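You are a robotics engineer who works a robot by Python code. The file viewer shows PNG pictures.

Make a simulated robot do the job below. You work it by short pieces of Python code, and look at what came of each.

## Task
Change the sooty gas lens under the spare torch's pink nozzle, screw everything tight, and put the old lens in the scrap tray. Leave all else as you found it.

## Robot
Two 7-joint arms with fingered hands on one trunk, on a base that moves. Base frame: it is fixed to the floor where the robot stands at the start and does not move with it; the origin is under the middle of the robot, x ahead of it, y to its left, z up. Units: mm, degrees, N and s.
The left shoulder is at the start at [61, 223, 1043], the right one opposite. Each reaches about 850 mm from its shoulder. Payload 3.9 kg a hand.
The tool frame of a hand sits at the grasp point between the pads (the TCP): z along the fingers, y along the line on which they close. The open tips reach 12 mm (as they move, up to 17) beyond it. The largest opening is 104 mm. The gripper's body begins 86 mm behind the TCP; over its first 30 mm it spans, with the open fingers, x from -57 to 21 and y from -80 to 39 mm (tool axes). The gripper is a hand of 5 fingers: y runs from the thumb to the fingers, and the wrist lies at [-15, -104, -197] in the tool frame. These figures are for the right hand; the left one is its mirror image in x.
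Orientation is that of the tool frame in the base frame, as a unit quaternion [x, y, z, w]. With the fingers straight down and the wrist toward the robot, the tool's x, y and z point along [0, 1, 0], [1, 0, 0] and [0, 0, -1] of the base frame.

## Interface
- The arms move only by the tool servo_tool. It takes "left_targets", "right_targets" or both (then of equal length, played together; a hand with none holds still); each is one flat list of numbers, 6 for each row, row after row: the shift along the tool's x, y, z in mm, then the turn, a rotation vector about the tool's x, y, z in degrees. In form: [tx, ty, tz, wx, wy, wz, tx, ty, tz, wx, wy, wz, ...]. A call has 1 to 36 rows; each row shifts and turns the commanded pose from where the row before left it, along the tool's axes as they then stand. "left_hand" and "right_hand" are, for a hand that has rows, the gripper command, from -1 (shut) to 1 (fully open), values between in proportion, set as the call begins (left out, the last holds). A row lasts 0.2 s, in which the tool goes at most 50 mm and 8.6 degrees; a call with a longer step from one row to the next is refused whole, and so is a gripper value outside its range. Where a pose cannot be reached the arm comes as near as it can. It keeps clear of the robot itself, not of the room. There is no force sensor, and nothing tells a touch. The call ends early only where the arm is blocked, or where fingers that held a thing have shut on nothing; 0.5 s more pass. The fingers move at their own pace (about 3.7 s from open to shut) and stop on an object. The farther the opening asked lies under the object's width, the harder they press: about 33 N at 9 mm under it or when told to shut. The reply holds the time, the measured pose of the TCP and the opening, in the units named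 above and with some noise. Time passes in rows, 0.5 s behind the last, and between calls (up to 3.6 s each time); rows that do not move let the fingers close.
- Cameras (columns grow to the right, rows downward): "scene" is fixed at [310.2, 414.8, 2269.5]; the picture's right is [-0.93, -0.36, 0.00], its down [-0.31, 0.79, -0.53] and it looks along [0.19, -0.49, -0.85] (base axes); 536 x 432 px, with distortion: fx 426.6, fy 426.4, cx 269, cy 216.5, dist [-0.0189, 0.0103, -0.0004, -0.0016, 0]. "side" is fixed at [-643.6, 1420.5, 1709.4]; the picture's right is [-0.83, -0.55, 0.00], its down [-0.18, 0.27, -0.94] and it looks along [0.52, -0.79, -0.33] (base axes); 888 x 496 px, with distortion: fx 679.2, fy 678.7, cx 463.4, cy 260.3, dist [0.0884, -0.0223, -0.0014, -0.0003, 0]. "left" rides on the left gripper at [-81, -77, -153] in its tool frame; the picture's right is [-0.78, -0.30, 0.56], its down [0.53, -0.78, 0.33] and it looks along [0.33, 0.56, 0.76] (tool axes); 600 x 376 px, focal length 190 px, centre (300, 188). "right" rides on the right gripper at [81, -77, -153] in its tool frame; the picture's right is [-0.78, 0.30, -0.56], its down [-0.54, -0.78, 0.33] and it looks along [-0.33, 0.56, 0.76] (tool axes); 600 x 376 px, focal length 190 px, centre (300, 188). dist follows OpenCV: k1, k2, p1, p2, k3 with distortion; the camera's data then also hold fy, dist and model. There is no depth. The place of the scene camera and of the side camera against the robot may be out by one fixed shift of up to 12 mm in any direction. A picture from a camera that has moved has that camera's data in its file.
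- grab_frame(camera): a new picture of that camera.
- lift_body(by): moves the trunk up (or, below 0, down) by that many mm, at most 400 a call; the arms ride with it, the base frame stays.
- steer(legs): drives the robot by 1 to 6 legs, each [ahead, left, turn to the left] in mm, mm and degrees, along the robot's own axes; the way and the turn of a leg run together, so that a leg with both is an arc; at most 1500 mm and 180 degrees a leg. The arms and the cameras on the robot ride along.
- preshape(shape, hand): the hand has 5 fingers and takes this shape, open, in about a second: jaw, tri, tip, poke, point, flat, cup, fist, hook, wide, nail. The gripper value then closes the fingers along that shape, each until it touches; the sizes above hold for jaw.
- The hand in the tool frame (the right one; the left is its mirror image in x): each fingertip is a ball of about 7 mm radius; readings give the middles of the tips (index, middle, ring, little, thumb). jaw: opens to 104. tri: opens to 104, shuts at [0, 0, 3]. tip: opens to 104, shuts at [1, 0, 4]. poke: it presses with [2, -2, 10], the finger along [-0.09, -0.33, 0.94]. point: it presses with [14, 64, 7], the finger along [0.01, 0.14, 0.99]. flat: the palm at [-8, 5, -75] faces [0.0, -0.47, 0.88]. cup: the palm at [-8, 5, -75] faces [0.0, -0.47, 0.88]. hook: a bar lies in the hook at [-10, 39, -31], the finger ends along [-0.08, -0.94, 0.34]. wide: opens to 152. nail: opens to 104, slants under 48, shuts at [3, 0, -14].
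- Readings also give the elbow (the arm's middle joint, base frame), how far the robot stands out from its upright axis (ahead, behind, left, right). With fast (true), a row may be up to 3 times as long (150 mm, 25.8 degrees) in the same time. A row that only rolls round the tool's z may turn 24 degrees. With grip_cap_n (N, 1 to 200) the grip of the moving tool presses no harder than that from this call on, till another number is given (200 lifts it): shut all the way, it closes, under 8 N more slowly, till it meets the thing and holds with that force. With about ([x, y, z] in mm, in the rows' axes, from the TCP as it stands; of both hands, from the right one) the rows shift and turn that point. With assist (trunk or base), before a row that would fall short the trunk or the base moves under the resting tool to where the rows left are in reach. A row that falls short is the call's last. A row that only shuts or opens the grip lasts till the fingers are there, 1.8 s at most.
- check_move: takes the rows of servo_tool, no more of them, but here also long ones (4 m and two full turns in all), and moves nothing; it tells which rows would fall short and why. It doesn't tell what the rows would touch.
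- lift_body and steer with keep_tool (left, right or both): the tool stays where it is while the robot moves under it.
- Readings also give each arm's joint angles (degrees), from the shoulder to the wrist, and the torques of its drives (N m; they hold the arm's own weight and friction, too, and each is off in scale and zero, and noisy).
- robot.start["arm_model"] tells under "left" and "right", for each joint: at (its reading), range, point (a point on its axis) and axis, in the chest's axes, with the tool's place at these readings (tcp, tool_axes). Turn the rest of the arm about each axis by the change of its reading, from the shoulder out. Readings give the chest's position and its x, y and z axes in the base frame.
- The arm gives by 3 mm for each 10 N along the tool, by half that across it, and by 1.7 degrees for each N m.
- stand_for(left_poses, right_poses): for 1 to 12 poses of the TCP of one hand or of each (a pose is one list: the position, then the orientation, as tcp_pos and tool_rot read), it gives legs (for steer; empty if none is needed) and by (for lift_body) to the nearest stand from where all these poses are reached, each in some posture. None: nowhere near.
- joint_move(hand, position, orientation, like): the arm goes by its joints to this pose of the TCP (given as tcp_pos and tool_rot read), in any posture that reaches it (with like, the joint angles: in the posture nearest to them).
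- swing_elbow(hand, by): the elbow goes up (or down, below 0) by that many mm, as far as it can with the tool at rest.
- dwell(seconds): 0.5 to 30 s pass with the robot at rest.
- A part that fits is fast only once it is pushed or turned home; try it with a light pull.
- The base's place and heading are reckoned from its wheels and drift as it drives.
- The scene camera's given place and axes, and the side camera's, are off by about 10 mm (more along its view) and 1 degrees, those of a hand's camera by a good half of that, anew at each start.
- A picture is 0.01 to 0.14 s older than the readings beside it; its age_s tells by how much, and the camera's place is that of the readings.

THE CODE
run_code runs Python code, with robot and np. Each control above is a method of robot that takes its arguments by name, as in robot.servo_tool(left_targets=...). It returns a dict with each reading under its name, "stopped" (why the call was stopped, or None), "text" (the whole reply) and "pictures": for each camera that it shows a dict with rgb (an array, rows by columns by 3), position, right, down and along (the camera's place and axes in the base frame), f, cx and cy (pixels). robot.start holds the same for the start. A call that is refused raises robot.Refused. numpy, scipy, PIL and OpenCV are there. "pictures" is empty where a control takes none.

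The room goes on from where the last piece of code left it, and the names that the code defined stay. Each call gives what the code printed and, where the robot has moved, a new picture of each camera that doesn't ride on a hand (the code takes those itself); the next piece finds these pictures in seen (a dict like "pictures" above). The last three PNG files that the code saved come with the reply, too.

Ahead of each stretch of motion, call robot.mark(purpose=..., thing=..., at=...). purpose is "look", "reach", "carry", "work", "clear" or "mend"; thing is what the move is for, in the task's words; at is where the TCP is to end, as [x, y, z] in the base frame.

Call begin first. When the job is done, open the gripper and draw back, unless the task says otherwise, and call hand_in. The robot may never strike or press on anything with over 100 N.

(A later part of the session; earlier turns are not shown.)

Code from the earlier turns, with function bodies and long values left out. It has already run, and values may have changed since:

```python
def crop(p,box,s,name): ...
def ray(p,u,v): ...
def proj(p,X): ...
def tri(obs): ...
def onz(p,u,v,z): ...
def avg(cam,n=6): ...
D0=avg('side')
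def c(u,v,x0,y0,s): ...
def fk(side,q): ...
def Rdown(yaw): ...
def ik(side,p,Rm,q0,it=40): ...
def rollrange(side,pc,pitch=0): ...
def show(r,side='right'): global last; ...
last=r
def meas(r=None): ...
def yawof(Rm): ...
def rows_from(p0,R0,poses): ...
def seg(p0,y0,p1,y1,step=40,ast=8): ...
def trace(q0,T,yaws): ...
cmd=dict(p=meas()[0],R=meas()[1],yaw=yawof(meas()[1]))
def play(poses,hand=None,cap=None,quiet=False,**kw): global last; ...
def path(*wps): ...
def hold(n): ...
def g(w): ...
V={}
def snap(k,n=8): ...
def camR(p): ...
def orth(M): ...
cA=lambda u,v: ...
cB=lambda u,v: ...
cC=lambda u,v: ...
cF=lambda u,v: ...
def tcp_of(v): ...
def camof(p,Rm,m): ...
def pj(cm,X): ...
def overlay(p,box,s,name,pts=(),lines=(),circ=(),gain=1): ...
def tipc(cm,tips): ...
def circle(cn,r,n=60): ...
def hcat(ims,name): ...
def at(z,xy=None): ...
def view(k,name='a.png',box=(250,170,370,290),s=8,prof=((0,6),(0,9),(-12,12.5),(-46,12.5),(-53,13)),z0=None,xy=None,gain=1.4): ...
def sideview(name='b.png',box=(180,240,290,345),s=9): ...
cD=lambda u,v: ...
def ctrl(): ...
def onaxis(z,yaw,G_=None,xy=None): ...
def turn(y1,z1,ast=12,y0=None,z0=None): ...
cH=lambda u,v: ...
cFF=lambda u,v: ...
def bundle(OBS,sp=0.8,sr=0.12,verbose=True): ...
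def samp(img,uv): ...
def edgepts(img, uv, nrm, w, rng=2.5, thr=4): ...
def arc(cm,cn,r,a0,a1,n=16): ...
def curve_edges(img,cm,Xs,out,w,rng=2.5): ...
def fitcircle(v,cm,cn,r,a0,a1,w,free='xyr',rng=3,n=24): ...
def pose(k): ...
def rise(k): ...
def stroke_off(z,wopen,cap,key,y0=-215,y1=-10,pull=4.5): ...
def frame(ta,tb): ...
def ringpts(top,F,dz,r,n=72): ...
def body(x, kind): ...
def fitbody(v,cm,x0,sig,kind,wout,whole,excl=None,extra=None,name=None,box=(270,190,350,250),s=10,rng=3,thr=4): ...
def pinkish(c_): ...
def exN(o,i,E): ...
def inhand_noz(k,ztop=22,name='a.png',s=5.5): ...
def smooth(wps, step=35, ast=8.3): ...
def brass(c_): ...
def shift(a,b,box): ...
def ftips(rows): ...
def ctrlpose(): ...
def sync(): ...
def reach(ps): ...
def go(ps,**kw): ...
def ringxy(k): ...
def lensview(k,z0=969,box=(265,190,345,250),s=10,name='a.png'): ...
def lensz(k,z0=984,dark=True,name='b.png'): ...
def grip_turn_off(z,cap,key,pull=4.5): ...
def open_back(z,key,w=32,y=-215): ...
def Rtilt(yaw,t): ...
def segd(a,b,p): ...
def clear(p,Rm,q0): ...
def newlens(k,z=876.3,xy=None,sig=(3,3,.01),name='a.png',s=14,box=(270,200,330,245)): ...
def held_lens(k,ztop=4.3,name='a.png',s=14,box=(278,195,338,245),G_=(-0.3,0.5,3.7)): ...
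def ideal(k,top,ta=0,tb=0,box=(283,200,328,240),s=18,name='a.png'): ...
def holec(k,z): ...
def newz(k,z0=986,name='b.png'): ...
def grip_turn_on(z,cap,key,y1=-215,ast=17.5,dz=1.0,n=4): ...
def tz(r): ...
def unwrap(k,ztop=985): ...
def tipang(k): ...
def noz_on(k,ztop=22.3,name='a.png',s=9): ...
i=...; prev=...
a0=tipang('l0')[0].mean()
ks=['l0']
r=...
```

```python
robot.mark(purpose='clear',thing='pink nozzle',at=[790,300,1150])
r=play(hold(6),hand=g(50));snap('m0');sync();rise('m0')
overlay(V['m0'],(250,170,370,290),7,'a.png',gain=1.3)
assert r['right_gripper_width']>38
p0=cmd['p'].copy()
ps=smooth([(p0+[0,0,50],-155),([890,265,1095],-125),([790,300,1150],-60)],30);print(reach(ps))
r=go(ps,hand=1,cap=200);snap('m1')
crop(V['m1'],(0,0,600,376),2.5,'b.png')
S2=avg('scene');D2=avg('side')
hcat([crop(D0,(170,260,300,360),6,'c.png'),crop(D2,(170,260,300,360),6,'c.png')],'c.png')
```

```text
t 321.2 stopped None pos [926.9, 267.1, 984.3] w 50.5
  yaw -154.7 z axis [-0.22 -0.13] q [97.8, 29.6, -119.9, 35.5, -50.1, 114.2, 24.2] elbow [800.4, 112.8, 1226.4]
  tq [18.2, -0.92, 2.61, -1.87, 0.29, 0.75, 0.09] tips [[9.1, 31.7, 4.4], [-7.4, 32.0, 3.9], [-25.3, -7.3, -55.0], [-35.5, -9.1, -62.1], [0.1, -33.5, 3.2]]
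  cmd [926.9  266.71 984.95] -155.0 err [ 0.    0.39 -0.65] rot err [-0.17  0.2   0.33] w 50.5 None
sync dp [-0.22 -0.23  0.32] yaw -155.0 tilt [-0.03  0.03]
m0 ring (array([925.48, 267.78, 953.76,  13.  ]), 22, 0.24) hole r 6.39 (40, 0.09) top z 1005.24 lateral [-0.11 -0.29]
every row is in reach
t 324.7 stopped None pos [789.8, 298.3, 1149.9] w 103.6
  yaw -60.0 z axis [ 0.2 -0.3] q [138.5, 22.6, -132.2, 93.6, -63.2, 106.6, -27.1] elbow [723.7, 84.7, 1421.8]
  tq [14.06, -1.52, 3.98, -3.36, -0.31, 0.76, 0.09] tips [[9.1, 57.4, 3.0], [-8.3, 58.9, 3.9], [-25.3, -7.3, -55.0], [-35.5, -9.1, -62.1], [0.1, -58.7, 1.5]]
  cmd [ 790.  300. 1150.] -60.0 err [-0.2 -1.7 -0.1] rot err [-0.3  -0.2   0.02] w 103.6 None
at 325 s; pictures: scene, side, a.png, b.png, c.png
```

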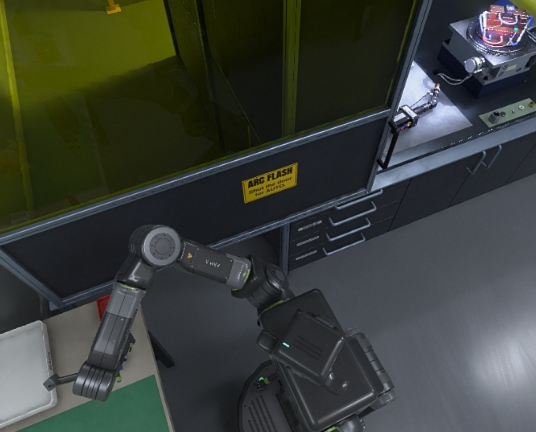

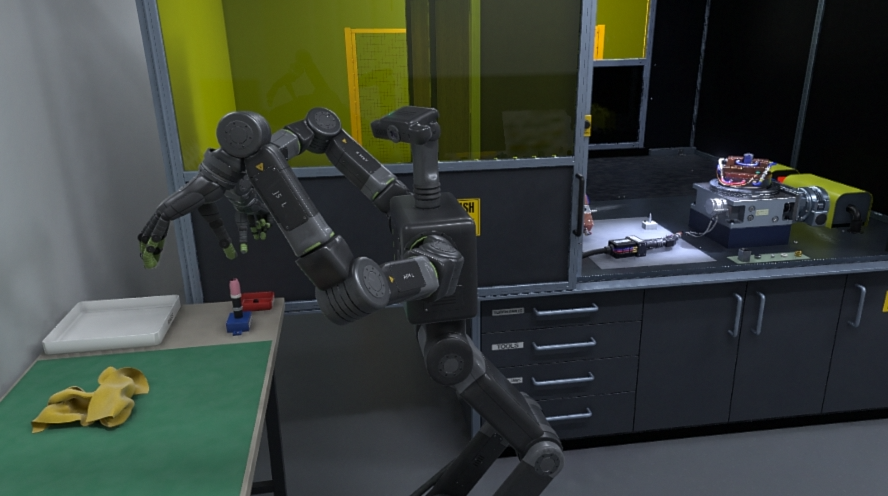

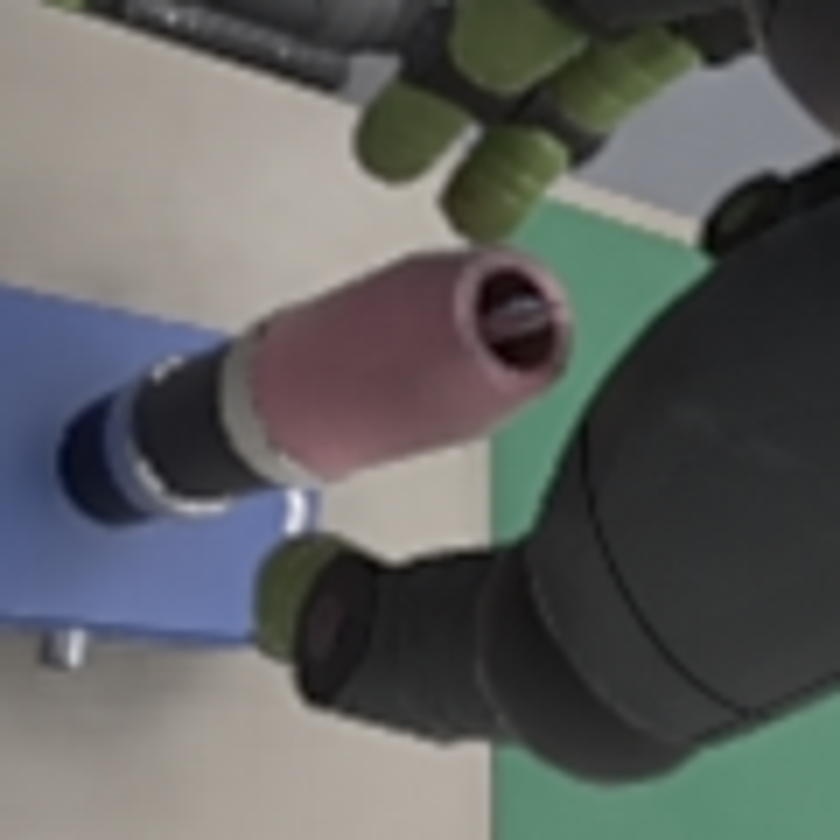

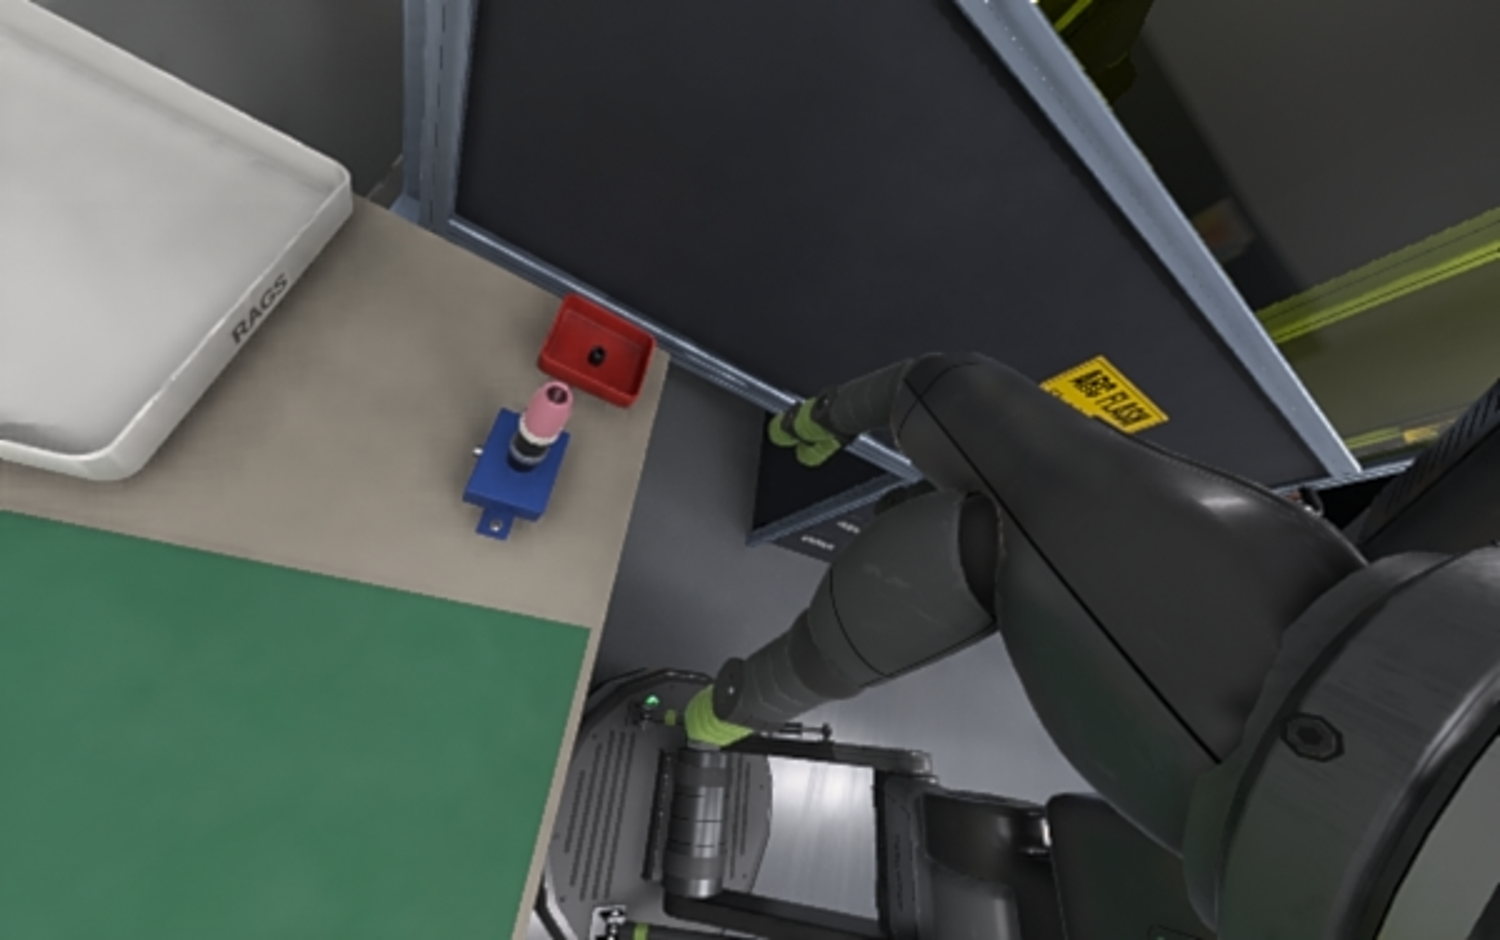

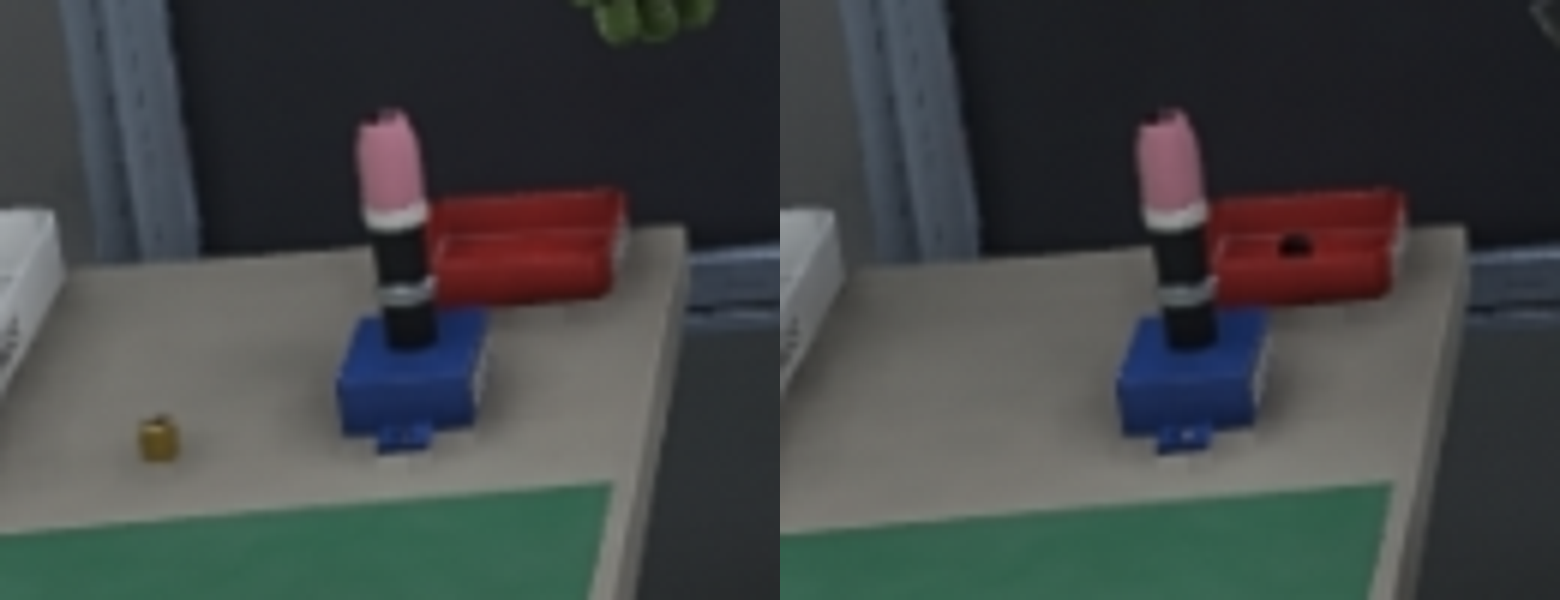

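Request:
hand_in()

```text
Handed in.
```

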